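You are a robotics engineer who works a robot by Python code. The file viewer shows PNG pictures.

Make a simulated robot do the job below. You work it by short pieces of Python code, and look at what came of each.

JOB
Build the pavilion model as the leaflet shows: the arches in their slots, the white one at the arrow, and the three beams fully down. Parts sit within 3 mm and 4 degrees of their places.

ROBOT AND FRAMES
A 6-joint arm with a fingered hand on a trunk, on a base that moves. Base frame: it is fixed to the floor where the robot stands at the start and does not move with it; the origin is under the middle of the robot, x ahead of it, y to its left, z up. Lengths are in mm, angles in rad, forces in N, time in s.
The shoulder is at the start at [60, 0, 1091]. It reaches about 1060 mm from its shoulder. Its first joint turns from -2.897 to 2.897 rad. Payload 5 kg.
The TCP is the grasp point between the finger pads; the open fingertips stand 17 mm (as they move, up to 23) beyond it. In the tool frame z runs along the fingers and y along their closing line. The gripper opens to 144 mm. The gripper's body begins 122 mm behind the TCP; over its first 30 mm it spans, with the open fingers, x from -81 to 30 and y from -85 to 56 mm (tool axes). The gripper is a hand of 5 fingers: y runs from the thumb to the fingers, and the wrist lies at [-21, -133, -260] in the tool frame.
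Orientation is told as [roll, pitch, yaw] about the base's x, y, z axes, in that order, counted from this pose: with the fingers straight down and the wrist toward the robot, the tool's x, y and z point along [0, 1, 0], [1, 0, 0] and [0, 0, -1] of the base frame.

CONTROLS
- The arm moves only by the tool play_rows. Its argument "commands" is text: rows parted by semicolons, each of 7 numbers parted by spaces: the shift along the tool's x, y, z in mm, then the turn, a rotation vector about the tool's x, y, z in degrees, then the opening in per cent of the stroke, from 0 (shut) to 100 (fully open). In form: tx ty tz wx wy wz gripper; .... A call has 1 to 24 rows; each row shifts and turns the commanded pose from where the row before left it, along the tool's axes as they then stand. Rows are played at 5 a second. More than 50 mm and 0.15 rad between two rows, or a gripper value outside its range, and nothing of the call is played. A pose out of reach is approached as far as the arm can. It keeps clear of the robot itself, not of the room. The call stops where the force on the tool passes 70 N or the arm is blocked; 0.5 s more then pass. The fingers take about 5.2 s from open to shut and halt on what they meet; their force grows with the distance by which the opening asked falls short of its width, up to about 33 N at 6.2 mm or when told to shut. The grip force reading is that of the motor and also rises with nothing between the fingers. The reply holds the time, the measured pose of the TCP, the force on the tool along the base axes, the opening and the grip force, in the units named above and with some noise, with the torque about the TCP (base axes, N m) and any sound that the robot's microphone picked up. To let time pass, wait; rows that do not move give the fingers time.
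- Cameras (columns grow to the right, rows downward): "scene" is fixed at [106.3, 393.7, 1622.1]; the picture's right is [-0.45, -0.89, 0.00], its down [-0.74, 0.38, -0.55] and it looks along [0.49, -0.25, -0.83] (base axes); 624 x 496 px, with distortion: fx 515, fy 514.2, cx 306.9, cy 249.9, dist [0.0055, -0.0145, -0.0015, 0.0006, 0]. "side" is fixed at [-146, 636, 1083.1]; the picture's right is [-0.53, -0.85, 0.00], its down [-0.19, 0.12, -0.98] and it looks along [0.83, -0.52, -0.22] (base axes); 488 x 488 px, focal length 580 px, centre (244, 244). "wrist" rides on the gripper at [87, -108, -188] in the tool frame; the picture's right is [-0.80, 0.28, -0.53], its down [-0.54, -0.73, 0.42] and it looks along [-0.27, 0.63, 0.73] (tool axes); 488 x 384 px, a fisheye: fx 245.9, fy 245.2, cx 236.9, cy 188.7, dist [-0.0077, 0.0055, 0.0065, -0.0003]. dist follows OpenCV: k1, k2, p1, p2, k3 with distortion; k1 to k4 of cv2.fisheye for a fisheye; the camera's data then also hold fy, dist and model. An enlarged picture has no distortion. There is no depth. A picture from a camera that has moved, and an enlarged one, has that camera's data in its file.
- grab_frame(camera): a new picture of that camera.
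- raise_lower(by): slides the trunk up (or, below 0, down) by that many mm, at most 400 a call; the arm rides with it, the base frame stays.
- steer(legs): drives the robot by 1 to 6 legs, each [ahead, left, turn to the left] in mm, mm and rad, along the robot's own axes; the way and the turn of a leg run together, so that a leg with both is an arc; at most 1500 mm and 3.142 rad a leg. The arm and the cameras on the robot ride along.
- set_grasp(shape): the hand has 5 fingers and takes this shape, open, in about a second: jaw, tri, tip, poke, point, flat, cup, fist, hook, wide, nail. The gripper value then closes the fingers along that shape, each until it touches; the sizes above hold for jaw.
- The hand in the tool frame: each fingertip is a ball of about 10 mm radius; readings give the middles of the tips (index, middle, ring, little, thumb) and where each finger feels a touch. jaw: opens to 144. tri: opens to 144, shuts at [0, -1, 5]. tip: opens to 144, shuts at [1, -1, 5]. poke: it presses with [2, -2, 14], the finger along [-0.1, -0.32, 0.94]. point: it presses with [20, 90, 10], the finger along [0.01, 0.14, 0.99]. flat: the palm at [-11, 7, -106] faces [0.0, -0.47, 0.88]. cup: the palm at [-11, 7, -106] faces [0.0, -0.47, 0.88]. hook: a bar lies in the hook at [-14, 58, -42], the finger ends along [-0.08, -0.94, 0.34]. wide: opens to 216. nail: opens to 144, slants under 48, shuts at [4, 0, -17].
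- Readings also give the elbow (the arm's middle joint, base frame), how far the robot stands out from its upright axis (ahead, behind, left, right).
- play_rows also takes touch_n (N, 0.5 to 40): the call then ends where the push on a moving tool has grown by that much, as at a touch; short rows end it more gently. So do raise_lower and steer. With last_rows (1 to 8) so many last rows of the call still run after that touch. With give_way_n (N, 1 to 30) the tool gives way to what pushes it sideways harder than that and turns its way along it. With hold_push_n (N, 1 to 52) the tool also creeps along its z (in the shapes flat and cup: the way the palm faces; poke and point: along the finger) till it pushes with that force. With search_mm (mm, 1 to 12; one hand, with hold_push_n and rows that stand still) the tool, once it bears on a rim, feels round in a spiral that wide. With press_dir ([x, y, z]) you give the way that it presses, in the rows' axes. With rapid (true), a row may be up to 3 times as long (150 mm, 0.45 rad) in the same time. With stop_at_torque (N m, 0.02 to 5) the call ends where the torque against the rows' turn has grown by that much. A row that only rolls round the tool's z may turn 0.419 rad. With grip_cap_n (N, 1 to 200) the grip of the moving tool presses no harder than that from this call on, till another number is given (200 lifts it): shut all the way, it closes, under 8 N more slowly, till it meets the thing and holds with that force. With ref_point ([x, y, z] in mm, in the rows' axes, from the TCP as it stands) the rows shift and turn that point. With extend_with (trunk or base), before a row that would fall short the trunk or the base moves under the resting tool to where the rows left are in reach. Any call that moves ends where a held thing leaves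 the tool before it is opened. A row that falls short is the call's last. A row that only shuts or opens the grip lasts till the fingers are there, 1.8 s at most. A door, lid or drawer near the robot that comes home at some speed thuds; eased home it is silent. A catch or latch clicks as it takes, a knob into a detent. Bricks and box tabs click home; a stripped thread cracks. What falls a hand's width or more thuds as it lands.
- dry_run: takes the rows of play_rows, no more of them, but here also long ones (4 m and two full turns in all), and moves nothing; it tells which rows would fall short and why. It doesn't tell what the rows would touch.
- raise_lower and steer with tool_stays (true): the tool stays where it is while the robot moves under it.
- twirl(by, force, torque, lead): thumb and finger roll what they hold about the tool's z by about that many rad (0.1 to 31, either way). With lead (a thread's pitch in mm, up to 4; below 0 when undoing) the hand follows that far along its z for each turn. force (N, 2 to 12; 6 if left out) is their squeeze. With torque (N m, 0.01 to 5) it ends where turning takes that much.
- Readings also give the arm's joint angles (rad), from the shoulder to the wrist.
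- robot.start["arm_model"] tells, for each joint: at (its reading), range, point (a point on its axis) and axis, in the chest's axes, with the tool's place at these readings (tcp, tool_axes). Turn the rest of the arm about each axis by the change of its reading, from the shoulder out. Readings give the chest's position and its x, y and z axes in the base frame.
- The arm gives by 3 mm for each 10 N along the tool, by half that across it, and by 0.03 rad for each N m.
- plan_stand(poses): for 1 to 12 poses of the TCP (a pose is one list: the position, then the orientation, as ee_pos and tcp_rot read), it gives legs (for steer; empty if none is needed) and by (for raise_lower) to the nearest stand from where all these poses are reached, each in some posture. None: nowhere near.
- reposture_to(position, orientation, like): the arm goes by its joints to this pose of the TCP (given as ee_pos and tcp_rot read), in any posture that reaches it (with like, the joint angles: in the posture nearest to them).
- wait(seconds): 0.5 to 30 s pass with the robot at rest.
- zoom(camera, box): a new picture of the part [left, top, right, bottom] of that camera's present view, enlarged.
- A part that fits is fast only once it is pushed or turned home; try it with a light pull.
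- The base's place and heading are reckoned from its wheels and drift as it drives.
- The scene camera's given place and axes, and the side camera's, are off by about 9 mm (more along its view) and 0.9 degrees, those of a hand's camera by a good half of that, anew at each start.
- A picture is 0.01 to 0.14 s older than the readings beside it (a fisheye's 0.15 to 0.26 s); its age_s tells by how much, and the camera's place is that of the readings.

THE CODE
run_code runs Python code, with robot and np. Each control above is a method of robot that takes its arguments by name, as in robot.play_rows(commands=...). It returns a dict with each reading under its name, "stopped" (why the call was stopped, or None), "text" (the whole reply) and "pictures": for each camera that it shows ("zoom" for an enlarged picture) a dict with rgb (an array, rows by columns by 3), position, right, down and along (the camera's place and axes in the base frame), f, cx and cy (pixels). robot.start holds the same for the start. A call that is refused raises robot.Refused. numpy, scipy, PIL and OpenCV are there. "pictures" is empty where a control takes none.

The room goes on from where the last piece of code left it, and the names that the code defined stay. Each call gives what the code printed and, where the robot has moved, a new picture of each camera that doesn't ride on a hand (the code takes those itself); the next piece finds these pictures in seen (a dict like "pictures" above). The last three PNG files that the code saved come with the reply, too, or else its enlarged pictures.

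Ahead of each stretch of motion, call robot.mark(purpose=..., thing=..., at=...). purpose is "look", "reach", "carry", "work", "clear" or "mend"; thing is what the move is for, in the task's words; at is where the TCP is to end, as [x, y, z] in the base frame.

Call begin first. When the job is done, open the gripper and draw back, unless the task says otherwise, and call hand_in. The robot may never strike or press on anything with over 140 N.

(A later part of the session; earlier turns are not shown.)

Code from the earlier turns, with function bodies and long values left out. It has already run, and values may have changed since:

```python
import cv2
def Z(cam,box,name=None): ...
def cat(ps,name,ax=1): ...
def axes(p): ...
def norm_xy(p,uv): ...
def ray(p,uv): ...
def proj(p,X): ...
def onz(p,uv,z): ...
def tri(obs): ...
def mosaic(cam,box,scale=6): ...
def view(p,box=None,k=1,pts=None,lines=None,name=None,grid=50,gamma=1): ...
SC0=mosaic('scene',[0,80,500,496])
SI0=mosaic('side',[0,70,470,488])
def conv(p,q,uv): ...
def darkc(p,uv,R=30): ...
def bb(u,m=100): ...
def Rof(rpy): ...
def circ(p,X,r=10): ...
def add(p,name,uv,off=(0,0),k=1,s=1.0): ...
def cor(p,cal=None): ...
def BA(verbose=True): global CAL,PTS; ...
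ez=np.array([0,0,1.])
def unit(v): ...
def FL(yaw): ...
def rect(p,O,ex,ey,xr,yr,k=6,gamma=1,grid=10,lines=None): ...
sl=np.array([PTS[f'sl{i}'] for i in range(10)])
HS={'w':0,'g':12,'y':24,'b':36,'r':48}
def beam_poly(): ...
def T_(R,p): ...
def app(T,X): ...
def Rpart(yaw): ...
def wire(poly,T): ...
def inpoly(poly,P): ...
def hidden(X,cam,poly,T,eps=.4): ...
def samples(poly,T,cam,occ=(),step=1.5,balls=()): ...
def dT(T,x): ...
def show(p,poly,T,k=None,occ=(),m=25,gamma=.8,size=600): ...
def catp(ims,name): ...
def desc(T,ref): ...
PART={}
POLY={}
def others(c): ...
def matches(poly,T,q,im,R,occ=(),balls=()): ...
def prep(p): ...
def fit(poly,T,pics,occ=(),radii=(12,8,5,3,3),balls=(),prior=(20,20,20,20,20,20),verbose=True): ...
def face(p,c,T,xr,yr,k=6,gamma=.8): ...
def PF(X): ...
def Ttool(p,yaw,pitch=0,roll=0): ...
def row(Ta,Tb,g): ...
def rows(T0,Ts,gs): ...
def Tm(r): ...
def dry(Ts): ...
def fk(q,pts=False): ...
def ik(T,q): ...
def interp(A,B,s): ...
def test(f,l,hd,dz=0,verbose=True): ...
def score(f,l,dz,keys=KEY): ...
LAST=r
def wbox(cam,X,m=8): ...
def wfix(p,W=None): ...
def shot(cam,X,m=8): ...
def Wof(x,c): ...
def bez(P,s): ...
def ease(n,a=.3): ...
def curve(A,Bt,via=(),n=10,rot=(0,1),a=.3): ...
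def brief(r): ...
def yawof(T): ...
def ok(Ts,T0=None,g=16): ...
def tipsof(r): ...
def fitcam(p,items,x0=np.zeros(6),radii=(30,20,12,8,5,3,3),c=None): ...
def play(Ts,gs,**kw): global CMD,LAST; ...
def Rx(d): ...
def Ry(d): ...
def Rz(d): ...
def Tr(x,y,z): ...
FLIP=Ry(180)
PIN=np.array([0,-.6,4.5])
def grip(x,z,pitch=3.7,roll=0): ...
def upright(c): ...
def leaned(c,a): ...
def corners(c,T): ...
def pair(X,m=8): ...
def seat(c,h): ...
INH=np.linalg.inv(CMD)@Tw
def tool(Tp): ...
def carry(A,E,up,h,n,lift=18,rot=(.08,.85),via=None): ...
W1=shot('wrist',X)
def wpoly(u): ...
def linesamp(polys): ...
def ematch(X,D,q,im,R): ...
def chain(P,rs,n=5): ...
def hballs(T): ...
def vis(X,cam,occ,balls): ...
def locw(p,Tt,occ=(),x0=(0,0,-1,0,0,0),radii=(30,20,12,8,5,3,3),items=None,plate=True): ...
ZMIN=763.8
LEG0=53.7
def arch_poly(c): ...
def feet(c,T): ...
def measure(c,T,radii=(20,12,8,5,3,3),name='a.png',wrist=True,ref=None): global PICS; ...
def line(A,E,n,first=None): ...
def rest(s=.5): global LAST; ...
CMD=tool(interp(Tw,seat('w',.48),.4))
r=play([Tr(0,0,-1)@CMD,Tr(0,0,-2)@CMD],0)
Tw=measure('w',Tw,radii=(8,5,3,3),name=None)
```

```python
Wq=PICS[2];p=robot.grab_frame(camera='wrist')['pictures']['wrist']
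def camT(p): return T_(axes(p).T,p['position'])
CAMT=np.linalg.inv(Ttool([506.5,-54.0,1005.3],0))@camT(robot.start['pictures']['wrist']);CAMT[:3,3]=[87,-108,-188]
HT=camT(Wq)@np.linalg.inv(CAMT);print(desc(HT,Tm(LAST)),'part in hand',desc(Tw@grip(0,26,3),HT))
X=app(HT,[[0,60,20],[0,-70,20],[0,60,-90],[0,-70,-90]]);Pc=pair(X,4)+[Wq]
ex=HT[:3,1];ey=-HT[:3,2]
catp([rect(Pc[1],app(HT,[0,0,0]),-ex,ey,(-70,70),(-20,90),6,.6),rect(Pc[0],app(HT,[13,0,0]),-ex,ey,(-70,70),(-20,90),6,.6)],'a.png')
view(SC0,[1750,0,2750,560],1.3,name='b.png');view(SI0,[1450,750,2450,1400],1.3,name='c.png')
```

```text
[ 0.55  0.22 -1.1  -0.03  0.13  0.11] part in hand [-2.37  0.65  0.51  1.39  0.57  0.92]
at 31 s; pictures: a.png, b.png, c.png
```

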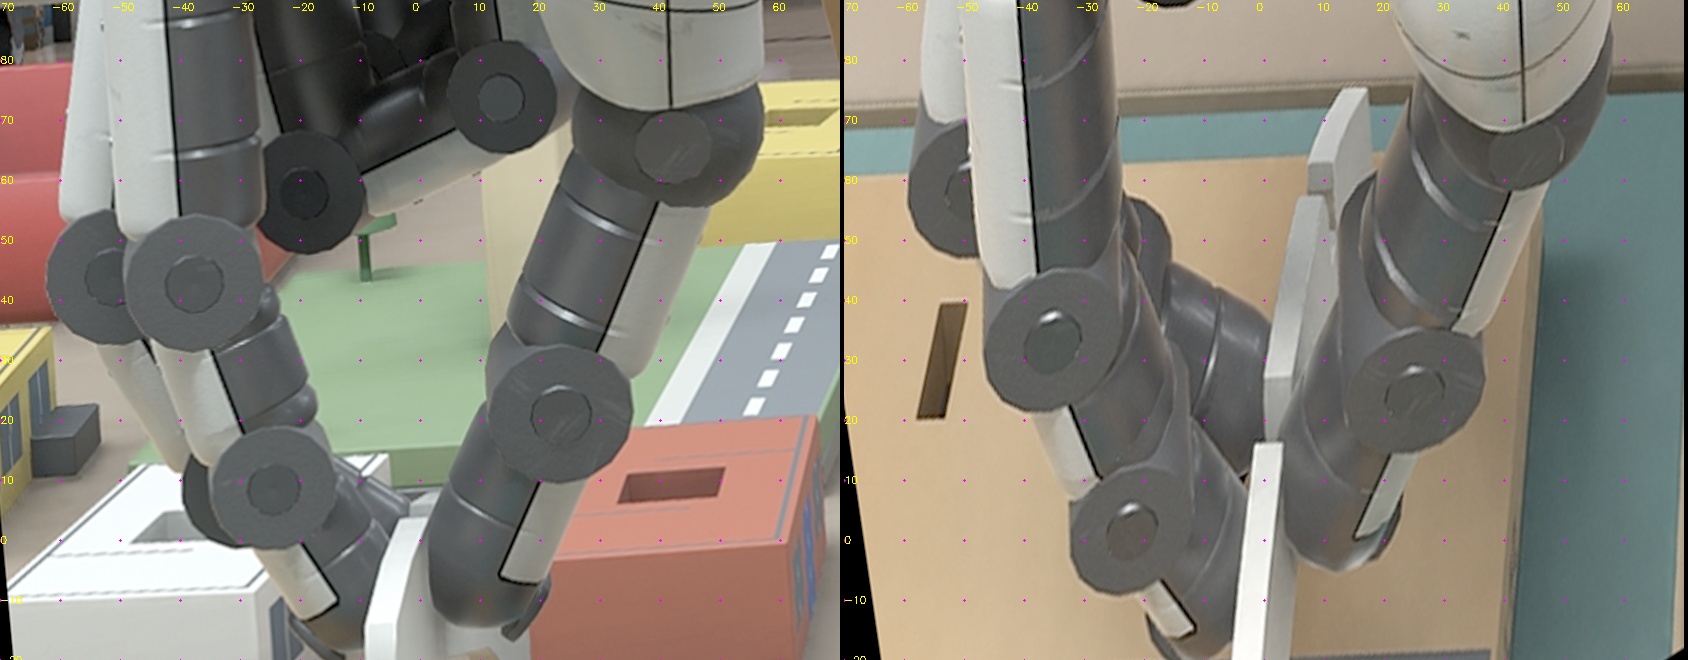

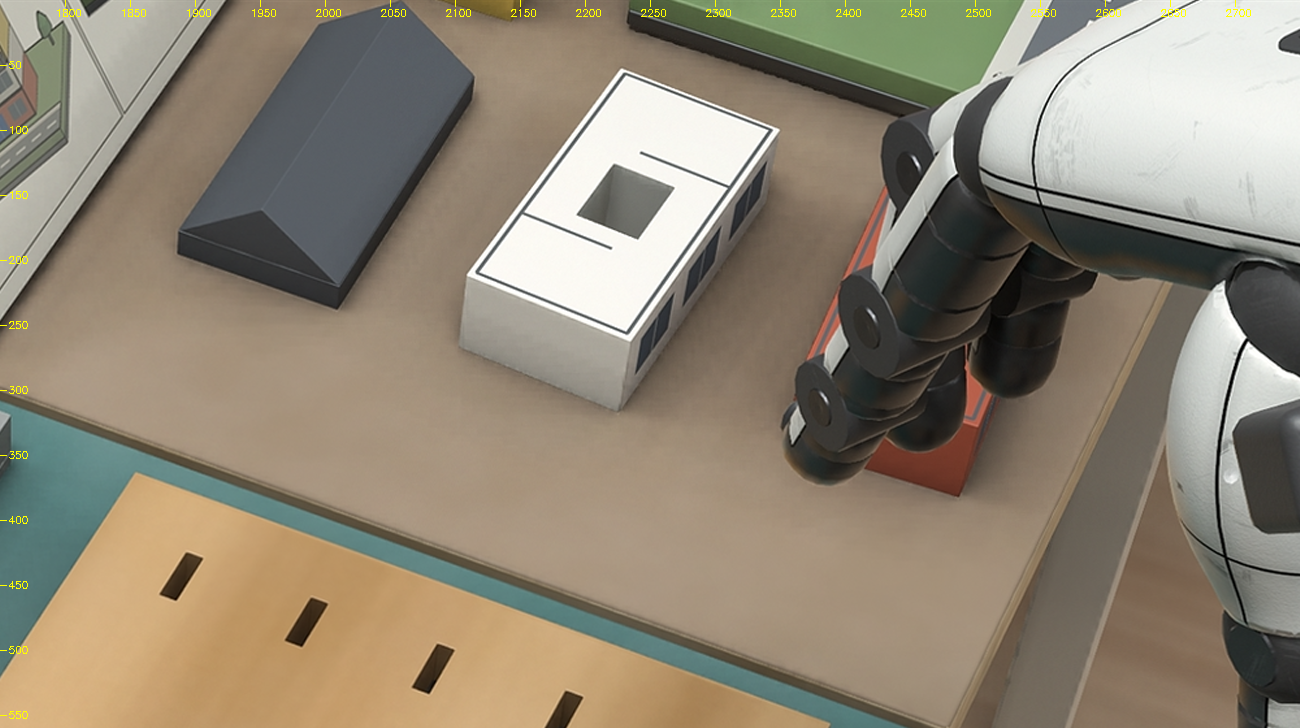

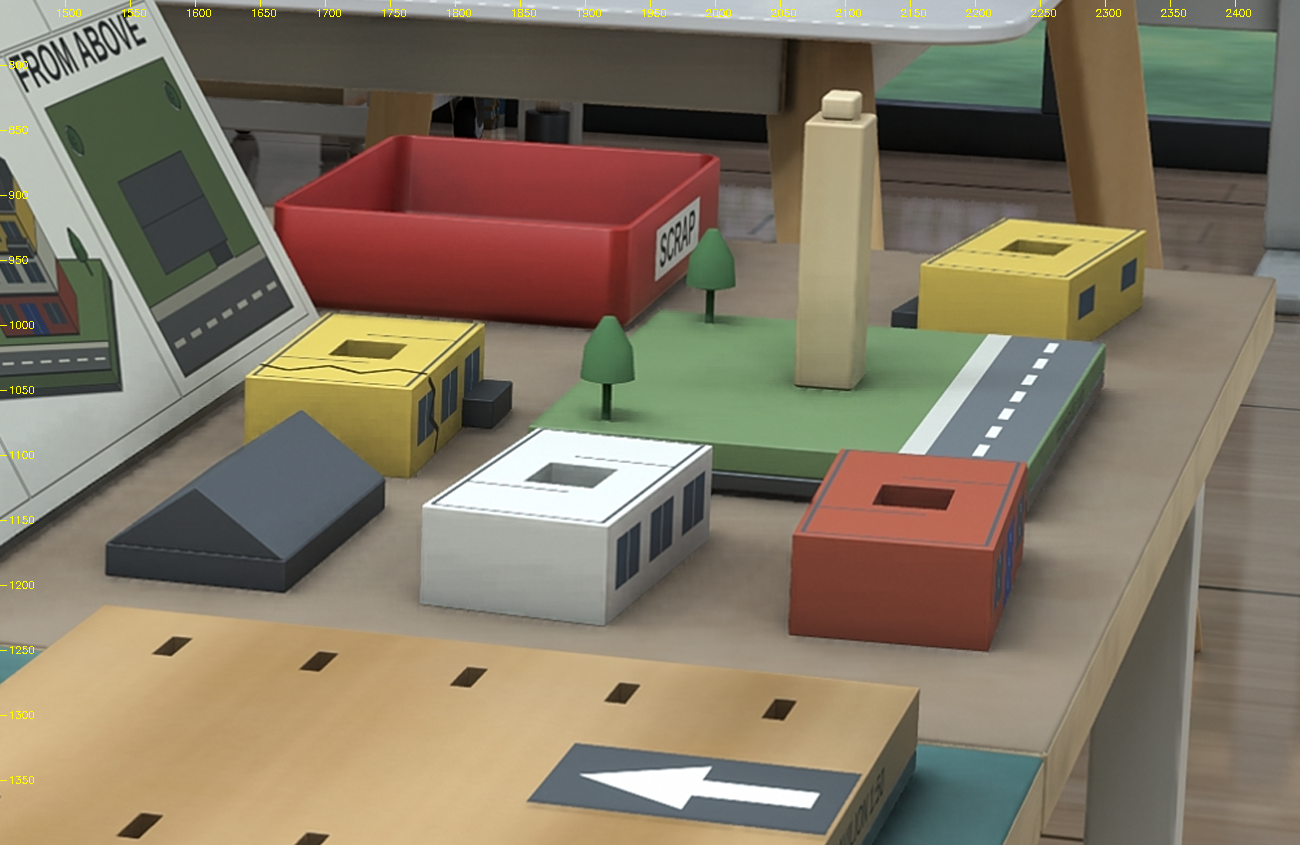

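```python
PART['w']=Tw;PLACED=['w'];RACK=list('gybr')
def depart(c,G,hover,h=35,n=20,via=None,gap=8.4,first=None,lift=22):
    global CMD
    robot.mark(purpose='clear',thing=NAME[PLACED[-1]],at=(CMD[:3,3]+ez*25).tolist())
    r=play(first or [CMD.copy()],gap)
    Hh=Tr(0,0,hover)@G
    robot.mark(purpose='reach',thing=NAME[c],at=G[:3,3].tolist())
    Ts=carry(CMD,Hh,ez,h,n,lift=lift,via=via);print(np.array([PF(T[:3,3]) for T in Ts]).round().tolist())
    r=play(Ts,gap);rest()
NAME={'w':'white arch','y':'yellow arch','r':'red arch','b':'blue arch','g':'green arch','A':'first beam','B':'second beam','C':'third beam'}
def handpose_rack(items):
    global ZMIN,W1
    ZMIN=760.5
    X=np.concatenate([corners(c,PART[c]) for c in items]);W1=shot('wrist',X,6)
    W1=locw(W1,Tm(LAST),[(POLY[k],PART[k]) for k in items],x0=(1,2,-1,0,0,-3),items=items,plate=False);ZMIN=763.8
    HT=camT(W1)@np.linalg.inv(CAMT);tips=app(HT,LAST['fingertips'])[[0,1,4]]
    I1=shot('side',np.r_[tips+ez*40,tips-ez*40],25);q=cor(W1)
    catp([view(W1,None,600/max(W1['rgb'].shape),lines=[proj(q,wire(POLY[c],PART[c])[0]) for c in items],gamma=.7),view(I1,None,600/max(I1['rgb'].shape),circ(cor(I1),tips),gamma=.7)],'a.png')
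    return HT
CMD=Tr(0,0,-1.8)@HT
Ay=leaned('y',3.8);Gy=Ay@grip(0,26,3)
depart('y',Gy,26,h=30)
HT=handpose_rack(RACK);print(desc(HT,CMD))
P=pair(corners('w',PART['w']),10);PART['w']=fit(POLY['w'],PART['w'],P);print(desc(PART['w'],seat('w',0)),feet('w',PART['w']))
```

```text
{'stopped': None, 't': 33.4, 'ee_pos': [634.8, -46.4, 831.6], 'tcp_rot': [-0.005, -0.064, 0.681], 'wrist_force': [-0.7, 0.0, -0.6], 'mean force': [0.03, -0.43, 0.4], 'wrist_torque': [-0.01, 0.03, -0.02], 'gripper_width': 12.7, 'gripper_force': 0.0, 'fingertips': [[12.2, 16.0, 5.9], [-12.4, 16.3, 5.5], [-35.1, -10.3, -83.0], [-52.0, -10.3, -91.2], [0.4, -16.6, 4.6]], 'joint angles': [-0.237, -0.122, 0.0, 2.302, 0.656, 0.473, -1.199], "joints allow a turn about the tool's z of": [0.0, -1.745], 'chest position': [127.2, -243.9, 931.0]}
meas-cmd [ 0.23  0.17  0.31  0.   -0.    0.  ]
[[-80.0, 2.0, 832.0], [-80.0, 2.0, 837.0], [-80.0, 2.0, 847.0], [-79.0, 4.0, 864.0], [-76.0, 25.0, 875.0], [-71.0, 55.0, 880.0], [-66.0, 91.0, 884.0], [-60.0, 131.0, 887.0], [-53.0, 174.0, 889.0], [-46.0, 219.0, 891.0], [-39.0, 263.0, 892.0], [-33.0, 306.0, 893.0], [-27.0, 347.0, 893.0], [-21.0, 383.0, 892.0], [-16.0, 413.0, 891.0], [-13.0, 437.0, 889.0], [-10.0, 453.0, 887.0], [-9.0, 463.0, 883.0], [-8.0, 467.0, 880.0], [-8.0, 467.0, 879.0]]
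{'stopped': None, 't': 38.4, 'ee_pos': [405.1, 361.1, 881.3], 'tcp_rot': [0.006, -0.118, 0.591], 'wrist_force': [-0.5, -0.2, 0.7], 'wrist_torque': [0.01, 0.02, 0.0], 'gripper_width': 12.8, 'gripper_force': 0.1, 'fingertips': [[12.2, 16.0, 5.9], [-12.4, 16.3, 5.5], [-35.7, -10.0, -78.5], [-52.2, -12.8, -87.7], [0.4, -16.6, 4.6]], 'joint angles': [-1.377, 0.22, 0.0, 1.801, -1.059, 0.829, 1.119], "joints allow a turn about the tool's z of": [1.92, -0.524], 'chest position': [127.6, -242.1, 930.5]}
meas-cmd [-2.78 -0.69 -2.75  0.02  0.48  0.01]
rest [405.0, 361.2, 881.4] [0.006, -0.118, 0.591] [0.11, 0.25, -0.07] [0.3, 0.2, -0.7] [0.02, 0.01, -0.02]
cam fit [ 2.54  1.81 -0.92  8.32 -5.97 -2.87] 1010 0.52
[-0.69  1.19 -1.01 -0.52  0.53  0.04]
fit [('scene', 513, 0.18), ('side', 473, 0.33)]
[ -0.03  -0.08 -15.06  -0.14   0.45   0.06] [ -0.45  -0.28 -14.49  -0.45  -0.13 -15.63]
at 39 s; pictures: scene, side, a.png
```

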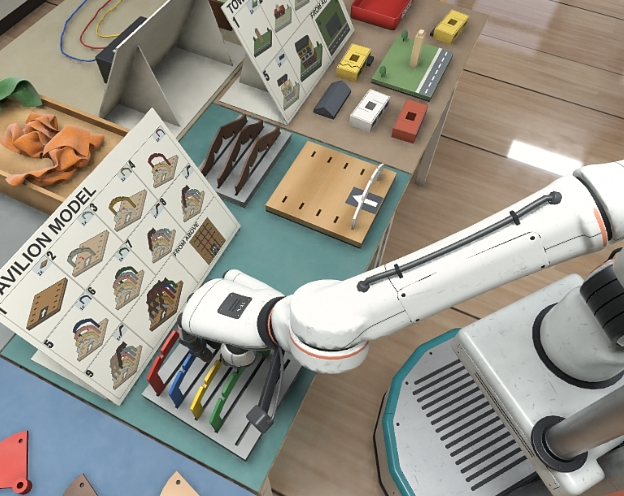

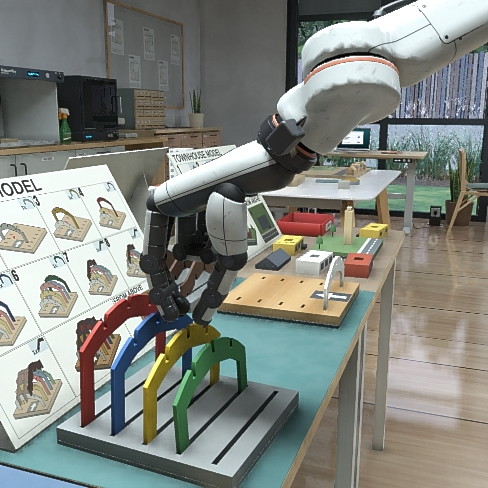

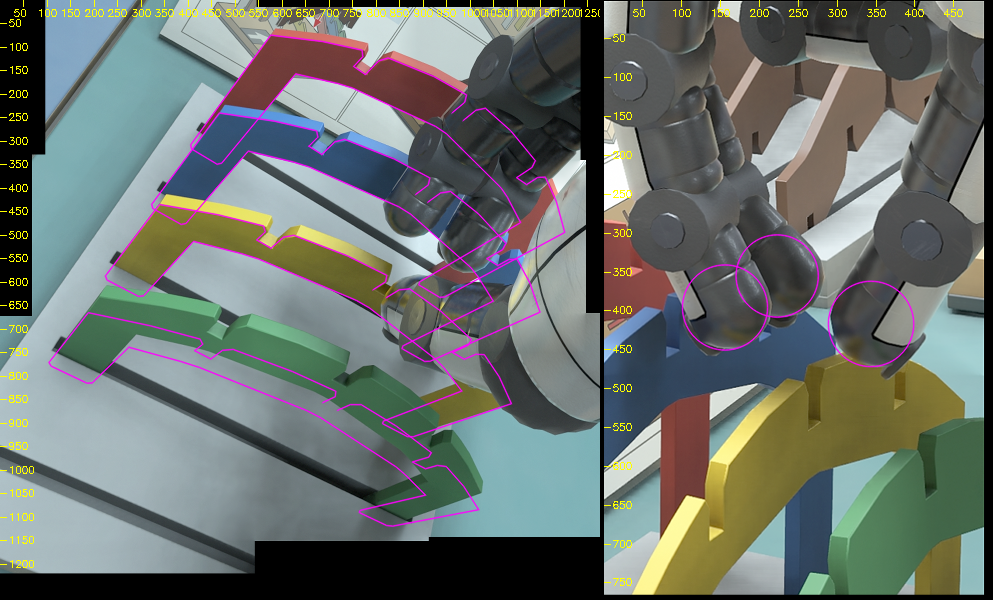

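```python
ZMIN=760.5
def refit_rack(items,name='a.png'):
    global ZMIN
    ZMIN=760.5
    P=pair(np.concatenate([corners(c,PART[c]) for c in items]),14);bl=hballs(HT)
    for c in items:
        best=None
        for a in(-7,-5,-3,-1,1.5,4):
            T=fit(POLY[c],leaned(c,a),P,others(c),(8,5,3,3),bl,verbose=False);sc=0
            for p in P:
                q,S,v,n,w_=matches(POLY[c],T,cor(p),prep(p),3,others(c),bl);sc+=(np.abs(((proj(q,app(T,S))-v)*n).sum(1))<1.2).sum()
            if best is None or sc>best[0]: best=(sc,T)
        print(c,best[0],desc(best[1],PART[c]),'lean',desc(best[1],upright(c))[3]);PART[c]=best[1]
    catp([view(p,None,700/max(p['rgb'].shape),lines=[proj(cor(p),wire(POLY[c],PART[c])[0]) for c in items]) for p in P],name);ZMIN=763.8
refit_rack(RACK,'b.png')
HT=handpose_rack(RACK);print(desc(HT,CMD))
for c in 'gb': print(c,app(np.linalg.inv(PART['y'])@PART[c],[0,0,34]))
```

```text
g 631 [ 0.2   5.44 -0.1  -5.67  0.24  0.02] lean -4.28
y 599 [ 0.23 -0.46  0.01  0.14  0.03  0.01] lean 1.64
b 565 [ 0.3  -0.42 -0.41  0.04  0.21  0.03] lean 1.78
r 678 [ 0.15 -0.58 -0.26  0.16  0.08  0.06] lean 2.14
cam fit [ 2.03  2.03 -1.08  1.83 -5.23 -5.95] 1566 0.62
[-0.23  0.88 -0.87 -0.28  0.23  0.18]
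g [  0.04 -30.57  22.76]
b [ 0.11 39.57 44.81]
at 39 s; pictures: b.png, a.png
```

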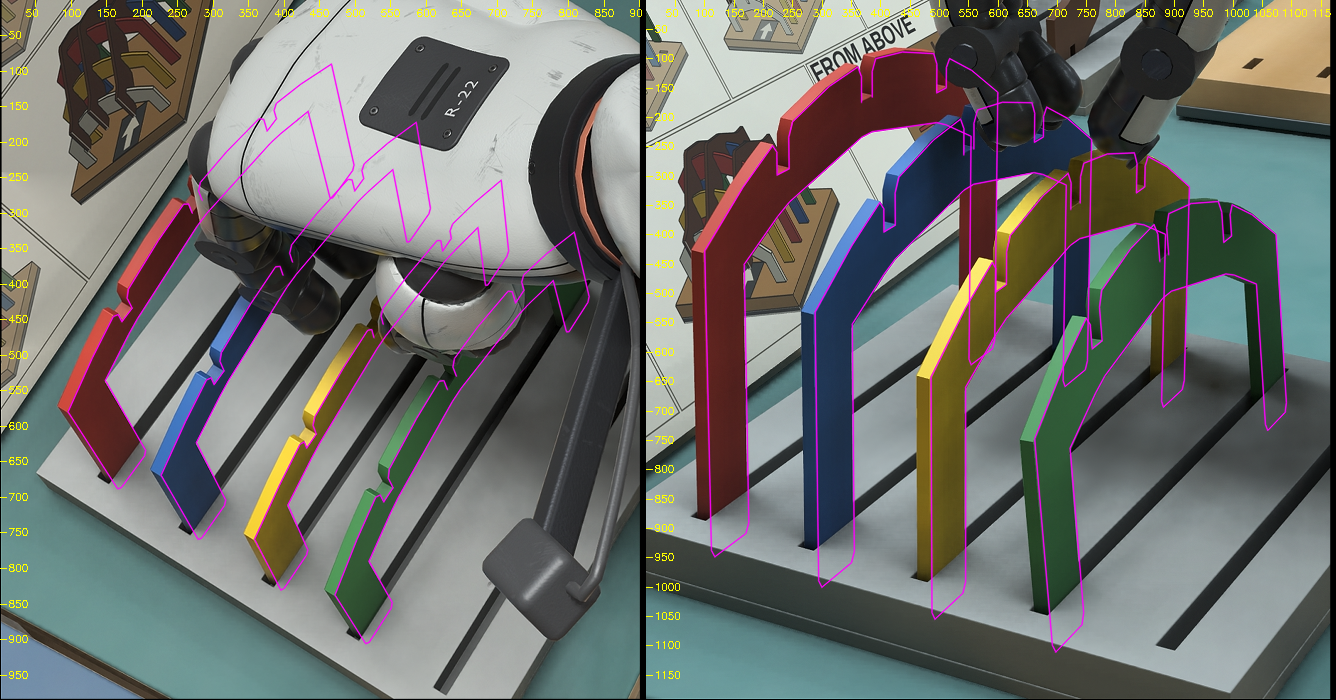

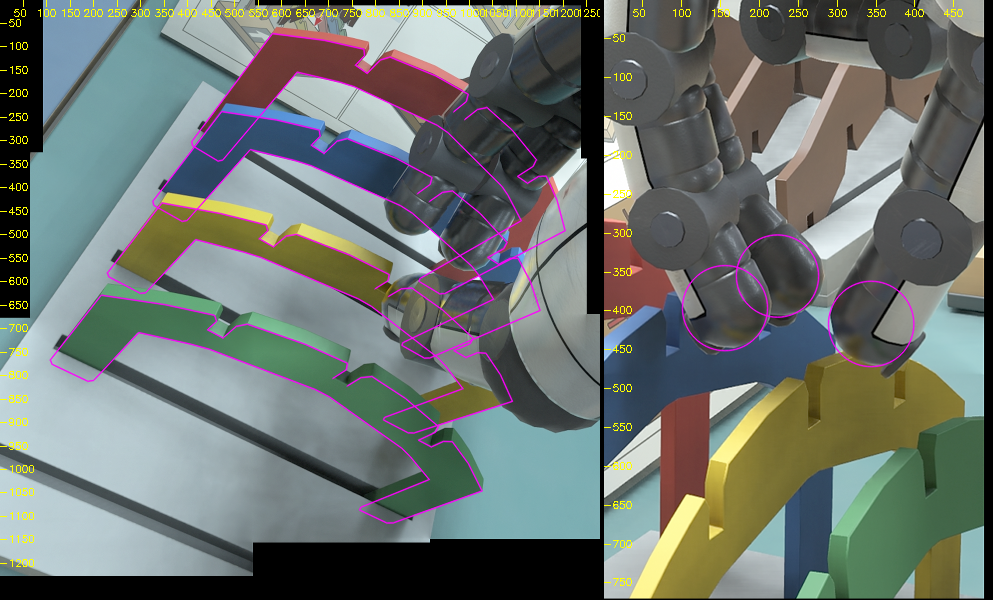

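```python
CMD=HT.copy()
Ay=leaned('y',2.9);Gy=Ay@grip(0,26.5,3)
print(desc(Gy@Tr(*PIN)@FLIP,PART['y']))
P1=Gy[:3,3]+ez*10+FL(.59)[0]*1.5
Ts=curve(CMD,Gy,[P1+ez*6,P1],n=7,rot=(0,.6))
r=play(Ts,6.5)
r=play([CMD.copy()],0)
def inhand(c,T0):
    global ZMIN,INH
    ZMIN=760.5;P=pair(corners(c,T0),10)
    T=fit(POLY[c],T0,P,others(c),balls=hballs(CMD));ZMIN=763.8;print('held',desc(T,T0));INH=np.linalg.inv(CMD)@T
    catp([show(p,POLY[c],T) for p in P],'b.png');return T
Ty=inhand('y',Ay)
```

```text
[-0.54 -2.29 26.47  4.26 -0.3   0.02]
{'stopped': None, 't': 40.6, 'ee_pos': [404.0, 361.5, 855.5], 'tcp_rot': [-0.003, -0.101, 0.592], 'wrist_force': [-0.7, 0.7, 0.0], 'wrist_torque': [0.01, 0.02, -0.02], 'gripper_width': 8.1, 'gripper_force': 0.1, 'fingertips': [[11.5, 14.9, 6.3], [-12.3, 14.4, 5.3], [-35.7, -10.0, -78.5], [-52.2, -12.8, -87.7], [-1.1, -16.2, 5.4]], 'joint angles': [-1.375, 0.258, 0.0, 1.813, -1.073, 0.803, 1.159], "joints allow a turn about the tool's z of": [1.92, -0.349], 'chest position': [127.6, -242.0, 930.5]}
meas-cmd [ 0.73 -1.09 -0.59 -0.2  -0.28  0.14]
{'stopped': None, 't': 41.9, 'ee_pos': [404.1, 361.7, 855.7], 'tcp_rot': [-0.001, -0.104, 0.591], 'wrist_force': [0.7, 0.2, 0.4], 'mean force': [0.01, 0.0, 0.09], 'wrist_torque': [0.04, 0.0, -0.02], 'gripper_width': 0.0, 'gripper_force': 19.9, 'fingertips': [[12.6, 8.7, 6.0], [-12.8, 10.4, 5.1], [-34.3, -9.3, -87.0], [-51.0, -9.9, -94.7], [0.3, -10.8, 3.4]], 'touch': [[12.8, 1.6, 4.9], [-12.6, 1.5, 5.0], None, None, [-0.5, -2.9, 5.3]], 'joint angles': [-1.375, 0.258, 0.0, 1.812, -1.073, 0.803, 1.161], "joints allow a turn about the tool's z of": [1.92, -0.349], 'chest position': [127.6, -242.0, 930.5]}
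meas-cmd [ 0.11  0.21 -0.18 -0.17  0.11  0.06]
fit [('scene', 314, 0.29), ('side', 370, 0.72)]
held [ 0.43 -0.15  0.74  0.42  0.5   0.04]
at 42 s; pictures: scene, side, b.png
```

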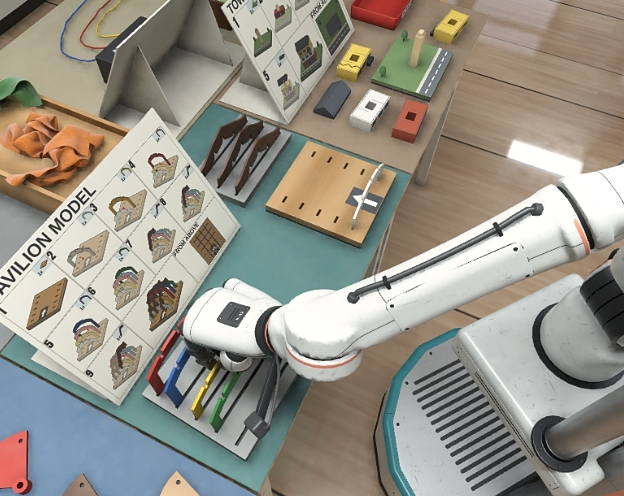

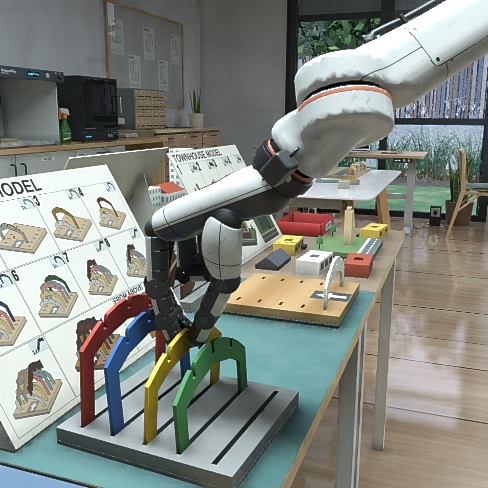

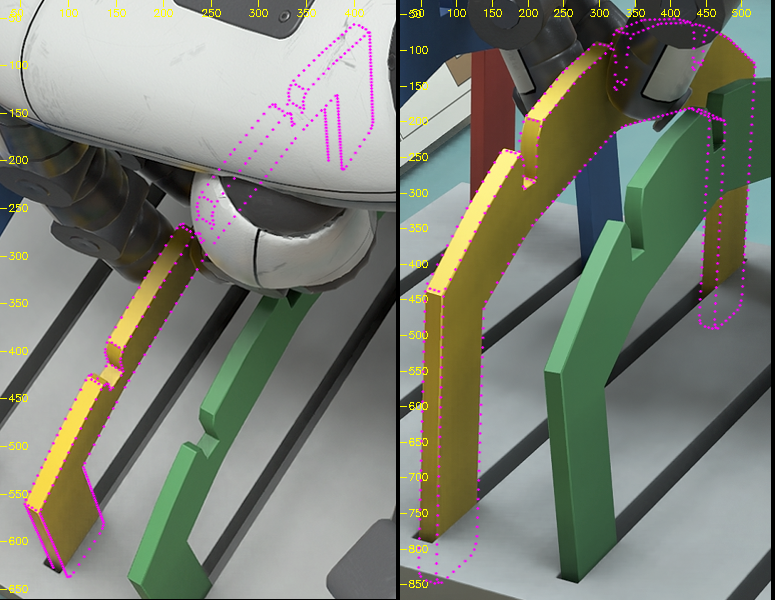

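```python
def to_plate(c,T,bias=(0,-1,0),lean=0,h=30,n=20,via=None,rot=(.25,.8)):
    robot.mark(purpose='carry',thing=NAME[c],at=tool(seat(c,-15))[:3,3].tolist())
    E=tool(lseat(c,4.5,lean)@Tr(*bias));Ts=carry(CMD,E,T[:3,2],h,n,lift=19,rot=rot,via=via);Lg=LEG0+HS[c]
    print(np.array([PF(app(t@INH,[[-82,0,-Lg],[82,0,-Lg]])).ravel() for t in Ts[::2]]).round().tolist())
    r=play(Ts,0);rest();RACK.remove(c)
    return measure(c,CMD@INH,radii=(25,18,12,8,5,3,3))
def lseat(c,h,lean=0):
    z=LEG0+HS[c]+min(h,0)/2;return seat(c,h)@Tr(0,0,-z)@Rx(lean)@Tr(0,0,z)
Ty=to_plate('y',Ty)
```

```text
[[4.0, 548.0, 748.0, -7.0, 385.0, 746.0], [4.0, 548.0, 763.0, -8.0, 385.0, 761.0], [1.0, 523.0, 787.0, -11.0, 359.0, 785.0], [-4.0, 457.0, 792.0, -16.0, 293.0, 791.0], [-13.0, 373.0, 793.0, -22.0, 210.0, 792.0], [-23.0, 284.0, 791.0, -28.0, 121.0, 791.0], [-32.0, 201.0, 788.0, -33.0, 37.0, 787.0], [-38.0, 135.0, 782.0, -38.0, -29.0, 782.0], [-40.0, 95.0, 776.0, -40.0, -69.0, 776.0], [-41.0, 82.0, 769.0, -41.0, -82.0, 769.0]]
{'stopped': None, 't': 46.5, 'ee_pos': [667.7, -25.1, 878.5], 'tcp_rot': [-0.013, -0.036, 0.666], 'wrist_force': [0.0, 0.2, -0.2], 'wrist_torque': [0.0, -0.02, 0.0], 'gripper_width': 0.0, 'gripper_force': 20.6, 'fingertips': [[12.0, 8.4, 6.0], [-11.8, 10.9, 4.9], [-35.2, -5.4, -93.3], [-53.1, -8.2, -100.2], [0.3, -10.8, 3.4]], 'touch': [[12.7, 1.1, 4.8], [-12.7, 2.2, 5.6], None, None, [0.2, -3.1, 5.0]], 'joint angles': [-0.291, -0.075, 0.0, 2.122, 0.34, 0.571, -0.883], "joints allow a turn about the tool's z of": [0.0, -1.745], 'chest position': [127.2, -243.1, 931.0]}
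meas-cmd [-1.06  2.94 -0.12  0.57 -0.17 -0.16]
rest [667.3, -26.9, 876.6] [-0.014, -0.037, 0.667] [-0.1, -0.18, -0.54] [-0.3, 0.6, -0.4] [-0.03, 0.0, 0.0]
cam fit [-0.38  0.21 -0.89 -0.25  0.91 -3.32] 865 0.33
fit [('scene', 295, 0.94), ('side', 391, 0.9), ('wrist', 210, 0.85)]
pose [ 2.03 -0.81  3.74 -0.03  0.05  0.13] feet [ 1.96 -1.02  3.81  1.96 -0.7   3.68]
at 47 s; pictures: scene, side, a.png
```

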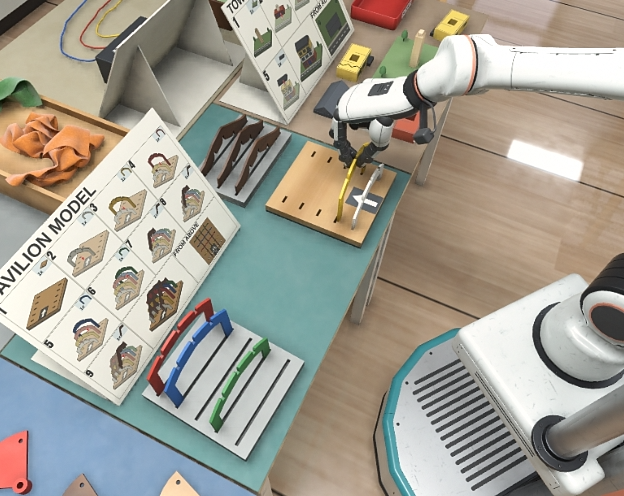

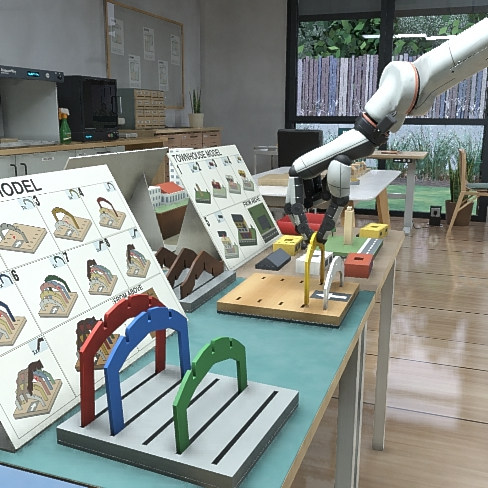

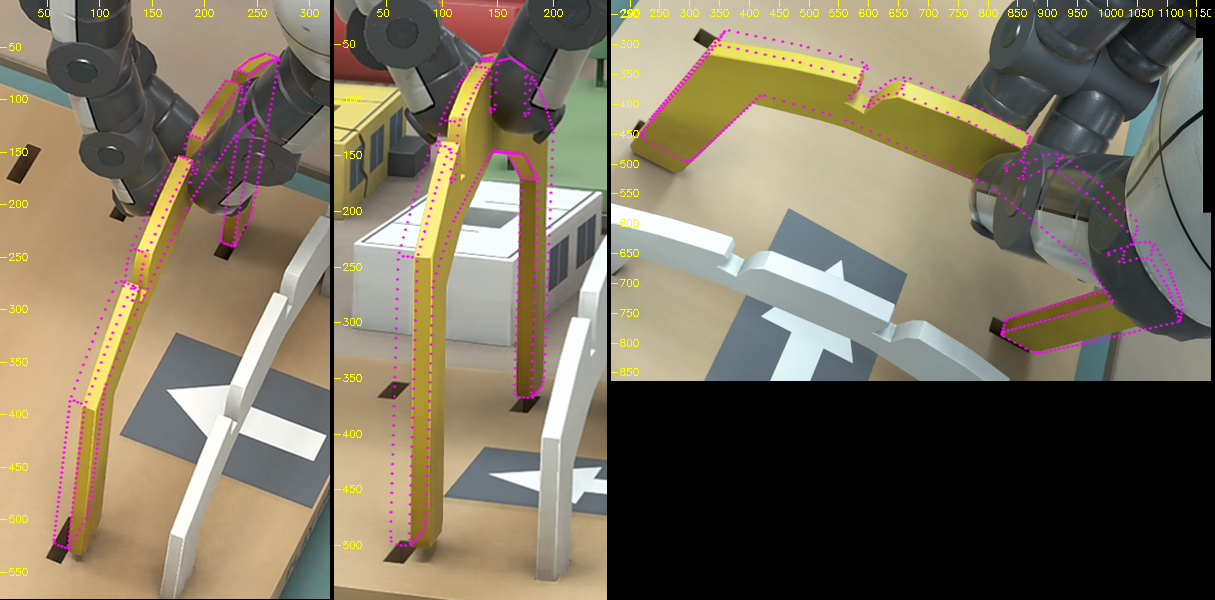

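```python
_pc={}
def prep(p):
    k=id(p['rgb'])
    if k not in _pc or _pc[k][0] is not p['rgb']:
        if len(_pc)>8: _pc.clear()
        _pc[k]=(p['rgb'],cv2.GaussianBlur(255*(p['rgb'].astype(np.float32)/255)**.8,(0,0),.8))
    return _pc[k][1]
def inl(c,T,P,occ,bl):
    sc=0
    for p in P:
        m=matches(POLY[c],T,cor(p),prep(p),3,occ,bl)
        if m: q,S,v,n,w_=m;sc+=(np.abs(((proj(q,app(T,S))-v)*n).sum(1))<1.2).sum()
    return sc
def mfit(c,T,P,occ,bl,starts,radii=(12,8,5,3,3)):
    out=[]
    for S in starts:
        T1=fit(POLY[c],T@S,P,occ,radii,bl,verbose=False);out.append((inl(c,T1,P,occ,bl),T1))
    print('scores',[int(o[0]) for o in out]);return max(out,key=lambda o:o[0])[1]
WIDE=[Tr(0,0,20)@Rz(a)@Rx(b_)@Tr(0,0,-20) for a in(0,-2.2,2.2) for b_ in(0,-2,2)]
def measure(c,T,radii=(12,8,5,3,3),name='a.png',wrist=True,wide=False):
    X=corners(c,T);occ=[(POLY[k],PART[k]) for k in PLACED if k!=c]
    P=pair(X,12);bl=hballs(CMD)
    T=mfit(c,T,P,occ,bl,WIDE if wide or radii[0]>20 else [np.eye(4)],radii[-5:])
    if wrist:
        W=shot('wrist',np.r_[X,sl],8);W=locw(W,Tm(LAST),occ+[(POLY[c],T)],x0=(0,0,-1,0,0,-3),items=[k for k in PLACED if k!=c],radii=(16,12,8,5,3,3));P=P+[W]
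    T=fit(POLY[c],T,P,occ,(8,5,3,3),bl)
    catp([show(p,POLY[c],T,m=50,occ=occ) for p in P],name)
    if c in HS: print('pose',desc(T,seat(c,0)),'feet',feet(c,T))
    global PICS;PICS=P
    return T
Ty=measure('y',CMD@INH,wide=True)
```

```text
scores [473, 457, 391, 367, 429, 302, 1037, 1036, 478]
cam fit [-0.38  0.21 -0.89 -0.23  0.93 -3.32] 863 0.34
fit [('scene', 519, 0.28), ('side', 571, 0.37), ('wrist', 372, 0.75)]
pose [ 1.34 -2.17  4.5  -1.13  0.35  2.09] feet [ 0.95 -6.38  4.99  0.85 -1.06  4.05]
at 47 s; pictures: a.png
```

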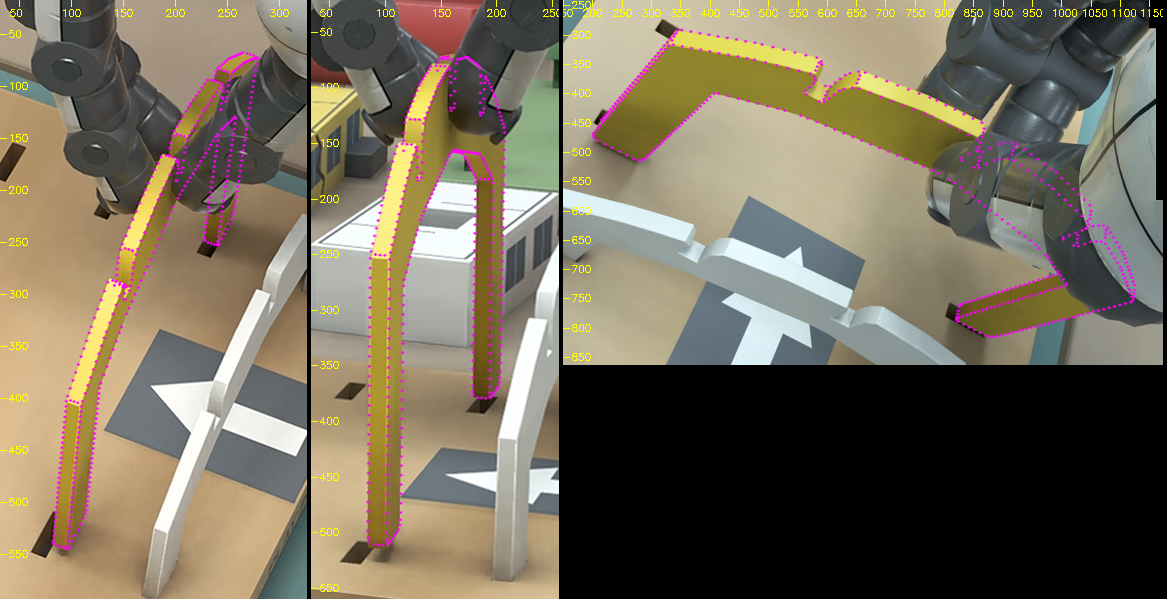

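```python
def align(c,T,h,lean=0,n=4,gain=1):
    global INH
    INH=np.linalg.inv(CMD)@T;E=lseat(c,h,lean);E2=interp(T,E,gain);E2[2,3]=E[2,3]
    r=play(line(CMD,tool(E2),n),0);rest()
    return measure(c,CMD@INH)
Ty=align('y',Ty,1.5)
```

```text
{'stopped': None, 't': 48.0, 'ee_pos': [668.2, -24.2, 873.8], 'tcp_rot': [-0.02, -0.058, 0.628], 'wrist_force': [0.5, 0.1, 0.3], 'wrist_torque': [-0.02, 0.02, 0.01], 'gripper_width': 0.0, 'gripper_force': 20.0, 'fingertips': [[12.0, 8.4, 6.0], [-11.8, 10.9, 4.9], [-35.2, -5.4, -93.3], [-53.1, -8.2, -100.2], [0.3, -10.8, 3.4]], 'touch': [[12.1, 1.2, 5.7], [-12.6, 2.7, 4.5], None, None, [0.3, -3.3, 4.4]], 'joint angles': [-0.305, -0.086, 0.0, 2.15, 0.337, 0.504, -0.813], "joints allow a turn about the tool's z of": [0.0, -1.745], 'chest position': [127.2, -243.1, 931.0]}
meas-cmd [ 0.14  0.76 -0.16 -0.05 -0.01  0.17]
rest [668.3, -24.1, 873.9] [-0.021, -0.056, 0.633] [0.09, -0.21, -0.66] [0.4, 0.7, 0.0] [0.02, 0.0, -0.01]
scores [1032]
cam fit [ 0.01  0.37  0.04 -1.36  0.27 -3.66] 875 0.28
fit [('scene', 520, 0.24), ('side', 572, 0.39), ('wrist', 368, 0.83)]
pose [ 0.77  0.43  1.78  0.04 -0.07  0.  ] feet [0.86 0.48 1.7  0.86 0.49 1.87]
at 49 s; pictures: scene, side, a.png
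```

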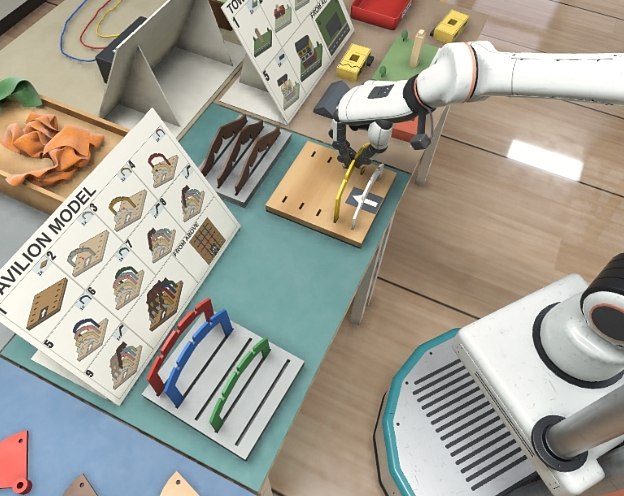

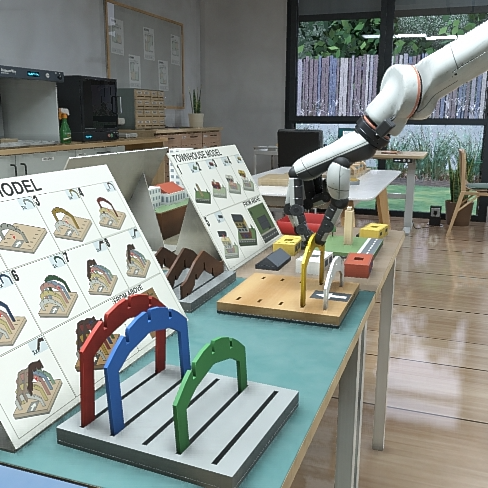

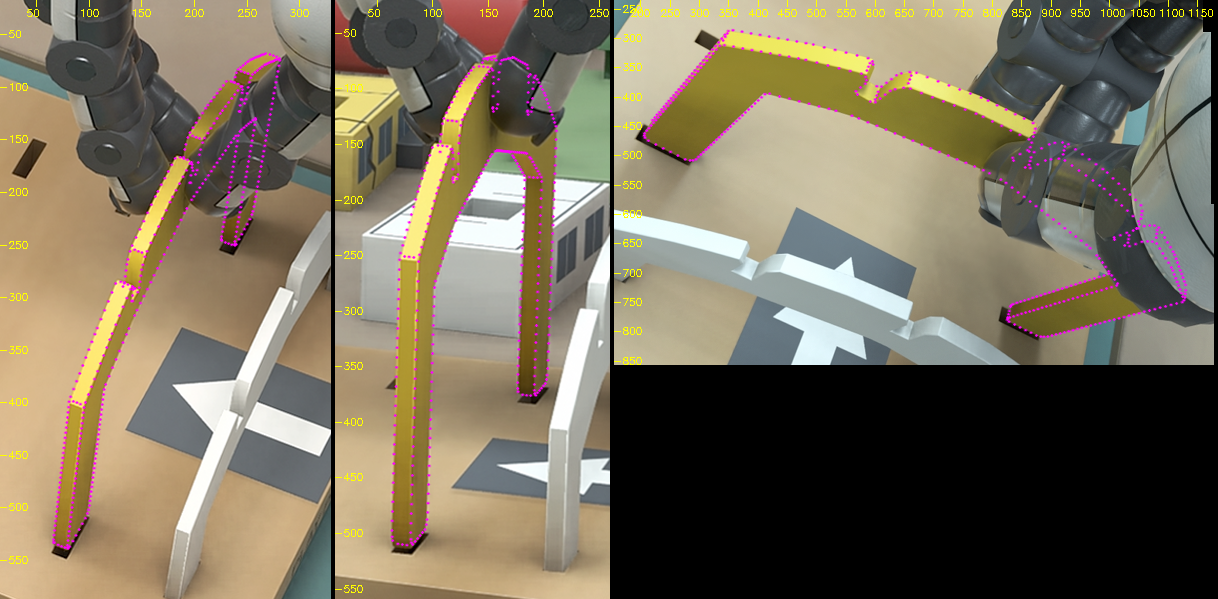

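```python
def insert(c,T,gain=1,hs=(.8,0,-.9,-2.2,-4.5,-7.5,-10.5,-13,-14.6,-15.8,-17,-18),leans=None,touch=4):
    global INH,CMD
    h0=desc(T,seat(c,0))[2];leans=leans or [0]*len(hs)
    INH=np.linalg.inv(CMD)@interp(lseat(c,h0,leans[0]),T,gain)
    robot.mark(purpose='carry',thing=NAME[c],at=tool(seat(c,-15))[:3,3].tolist())
    r=play([tool(lseat(c,h,l_)) for h,l_ in zip(hs,leans)],0,touch_n=touch);rest()
    return measure(c,CMD@INH,radii=(12,8,5,3,3))
Ty=insert('y',Ty)
```

```text
{'stopped': "stopped in row 12: the force on the tool changed by as much as was asked; the commanded pose now lies on the row's line, as far along as the tool got", 't': 51.5, 'ee_pos': [668.2, -25.2, 856.7], 'tcp_rot': [-0.019, -0.056, 0.633], 'wrist_force': [0.4, 0.0, 0.2], 'wrist_torque': [0.02, 0.02, -0.01], 'gripper_width': 0.0, 'gripper_force': 20.2, 'fingertips': [[12.0, 8.4, 6.0], [-12.4, 10.3, 6.3], [-35.2, -5.4, -93.3], [-53.1, -8.2, -100.2], [0.3, -10.8, 3.4]], 'touch': [[12.5, 1.4, 4.7], [-12.1, 3.2, 5.0], None, None, [0.4, -3.4, 4.8]], 'joint angles': [-0.305, -0.066, 0.0, 2.175, 0.396, 0.461, -0.855], "joints allow a turn about the tool's z of": [0.0, -1.745], 'chest position': [127.2, -243.1, 930.9], 'stopped in row 12': "the force on the tool changed by as much as was asked; the commanded pose now lies on the row's line, as far along as the tool got"}
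meas-cmd [-1.47  0.02 -2.55 -0.05  0.05 -0.01]
CMD reset
rest [668.2, -25.2, 856.7] [-0.019, -0.056, 0.633] [0.1, 0.43, 0.22] [0.3, -1.3, 0.0] [0.01, 0.01, 0.01]
scores [893]
cam fit [ 0.42  1.39 -0.98  0.29 -1.39 -4.35] 864 0.32
fit [('scene', 451, 0.22), ('side', 480, 0.37), ('wrist', 305, 0.83)]
pose [  0.21   0.14 -15.2   -0.24   0.44  -0.08] feet [ -0.39  -0.08 -14.63  -0.39  -0.29 -15.76]
at 52 s; pictures: scene, side, a.png
```

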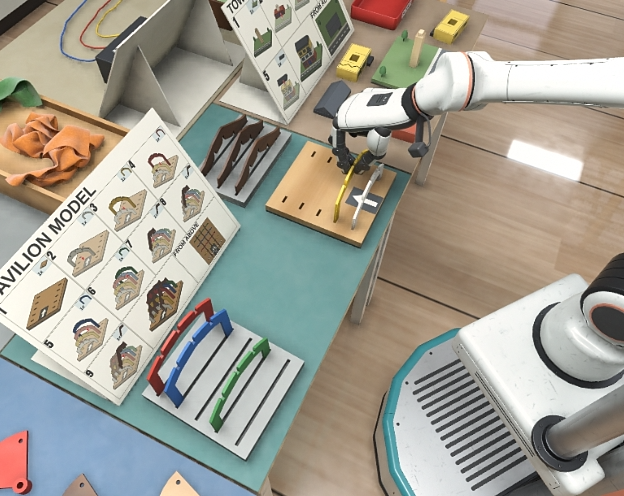

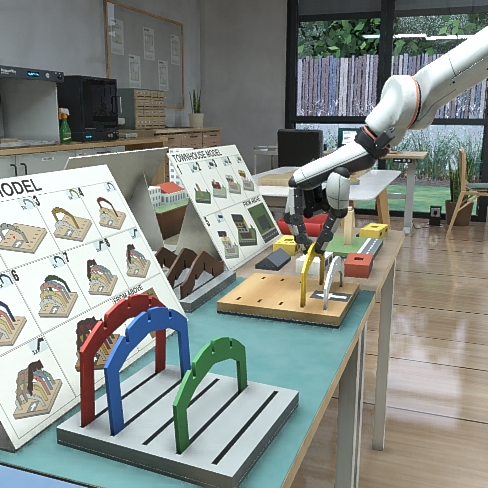

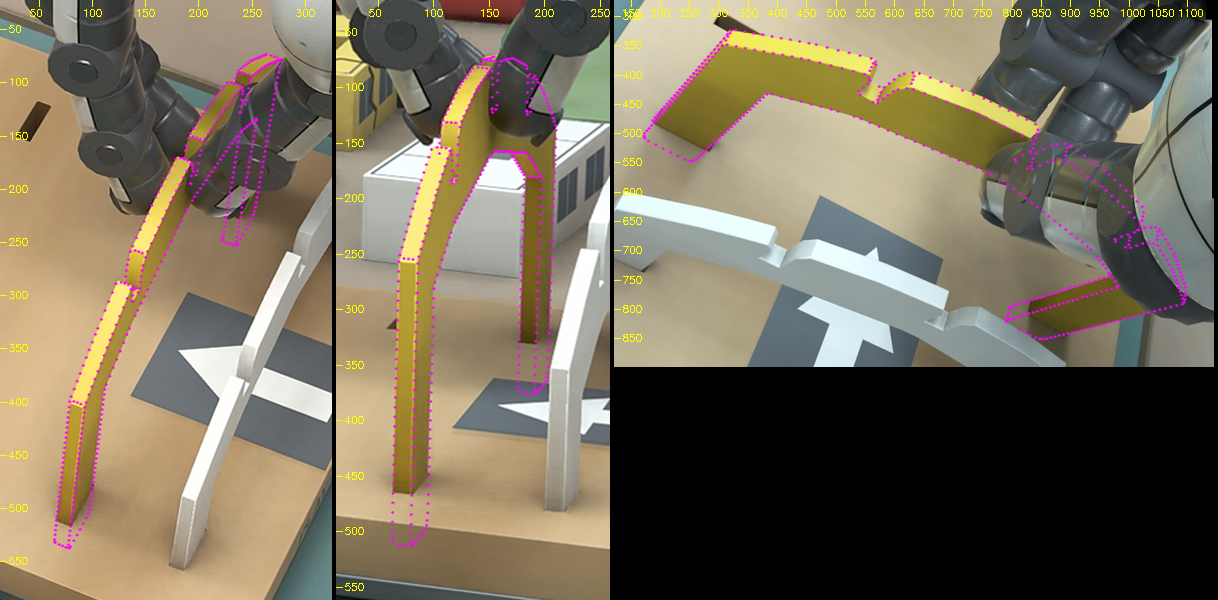

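```python
PART['y']=Ty;PLACED.append('y');HT=camT(PICS[2])@np.linalg.inv(CAMT)
refit_rack(RACK,'b.png')
print(app(np.linalg.inv(PART['r'])@PART['b'],[0,0,34]))
```

```text
g 902 [-0.1   0.03 -0.15 -0.08 -0.21 -0.01] lean -4.37
b 996 [-0.18  8.7  -0.38 -6.04 -0.35 -0.14] lean -4.26
r 1003 [-0.14 -0.22  0.36  0.13 -0.08 -0.02] lean 2.26
[ -0.11 -26.76  22.41]
at 52 s; pictures: b.png
```

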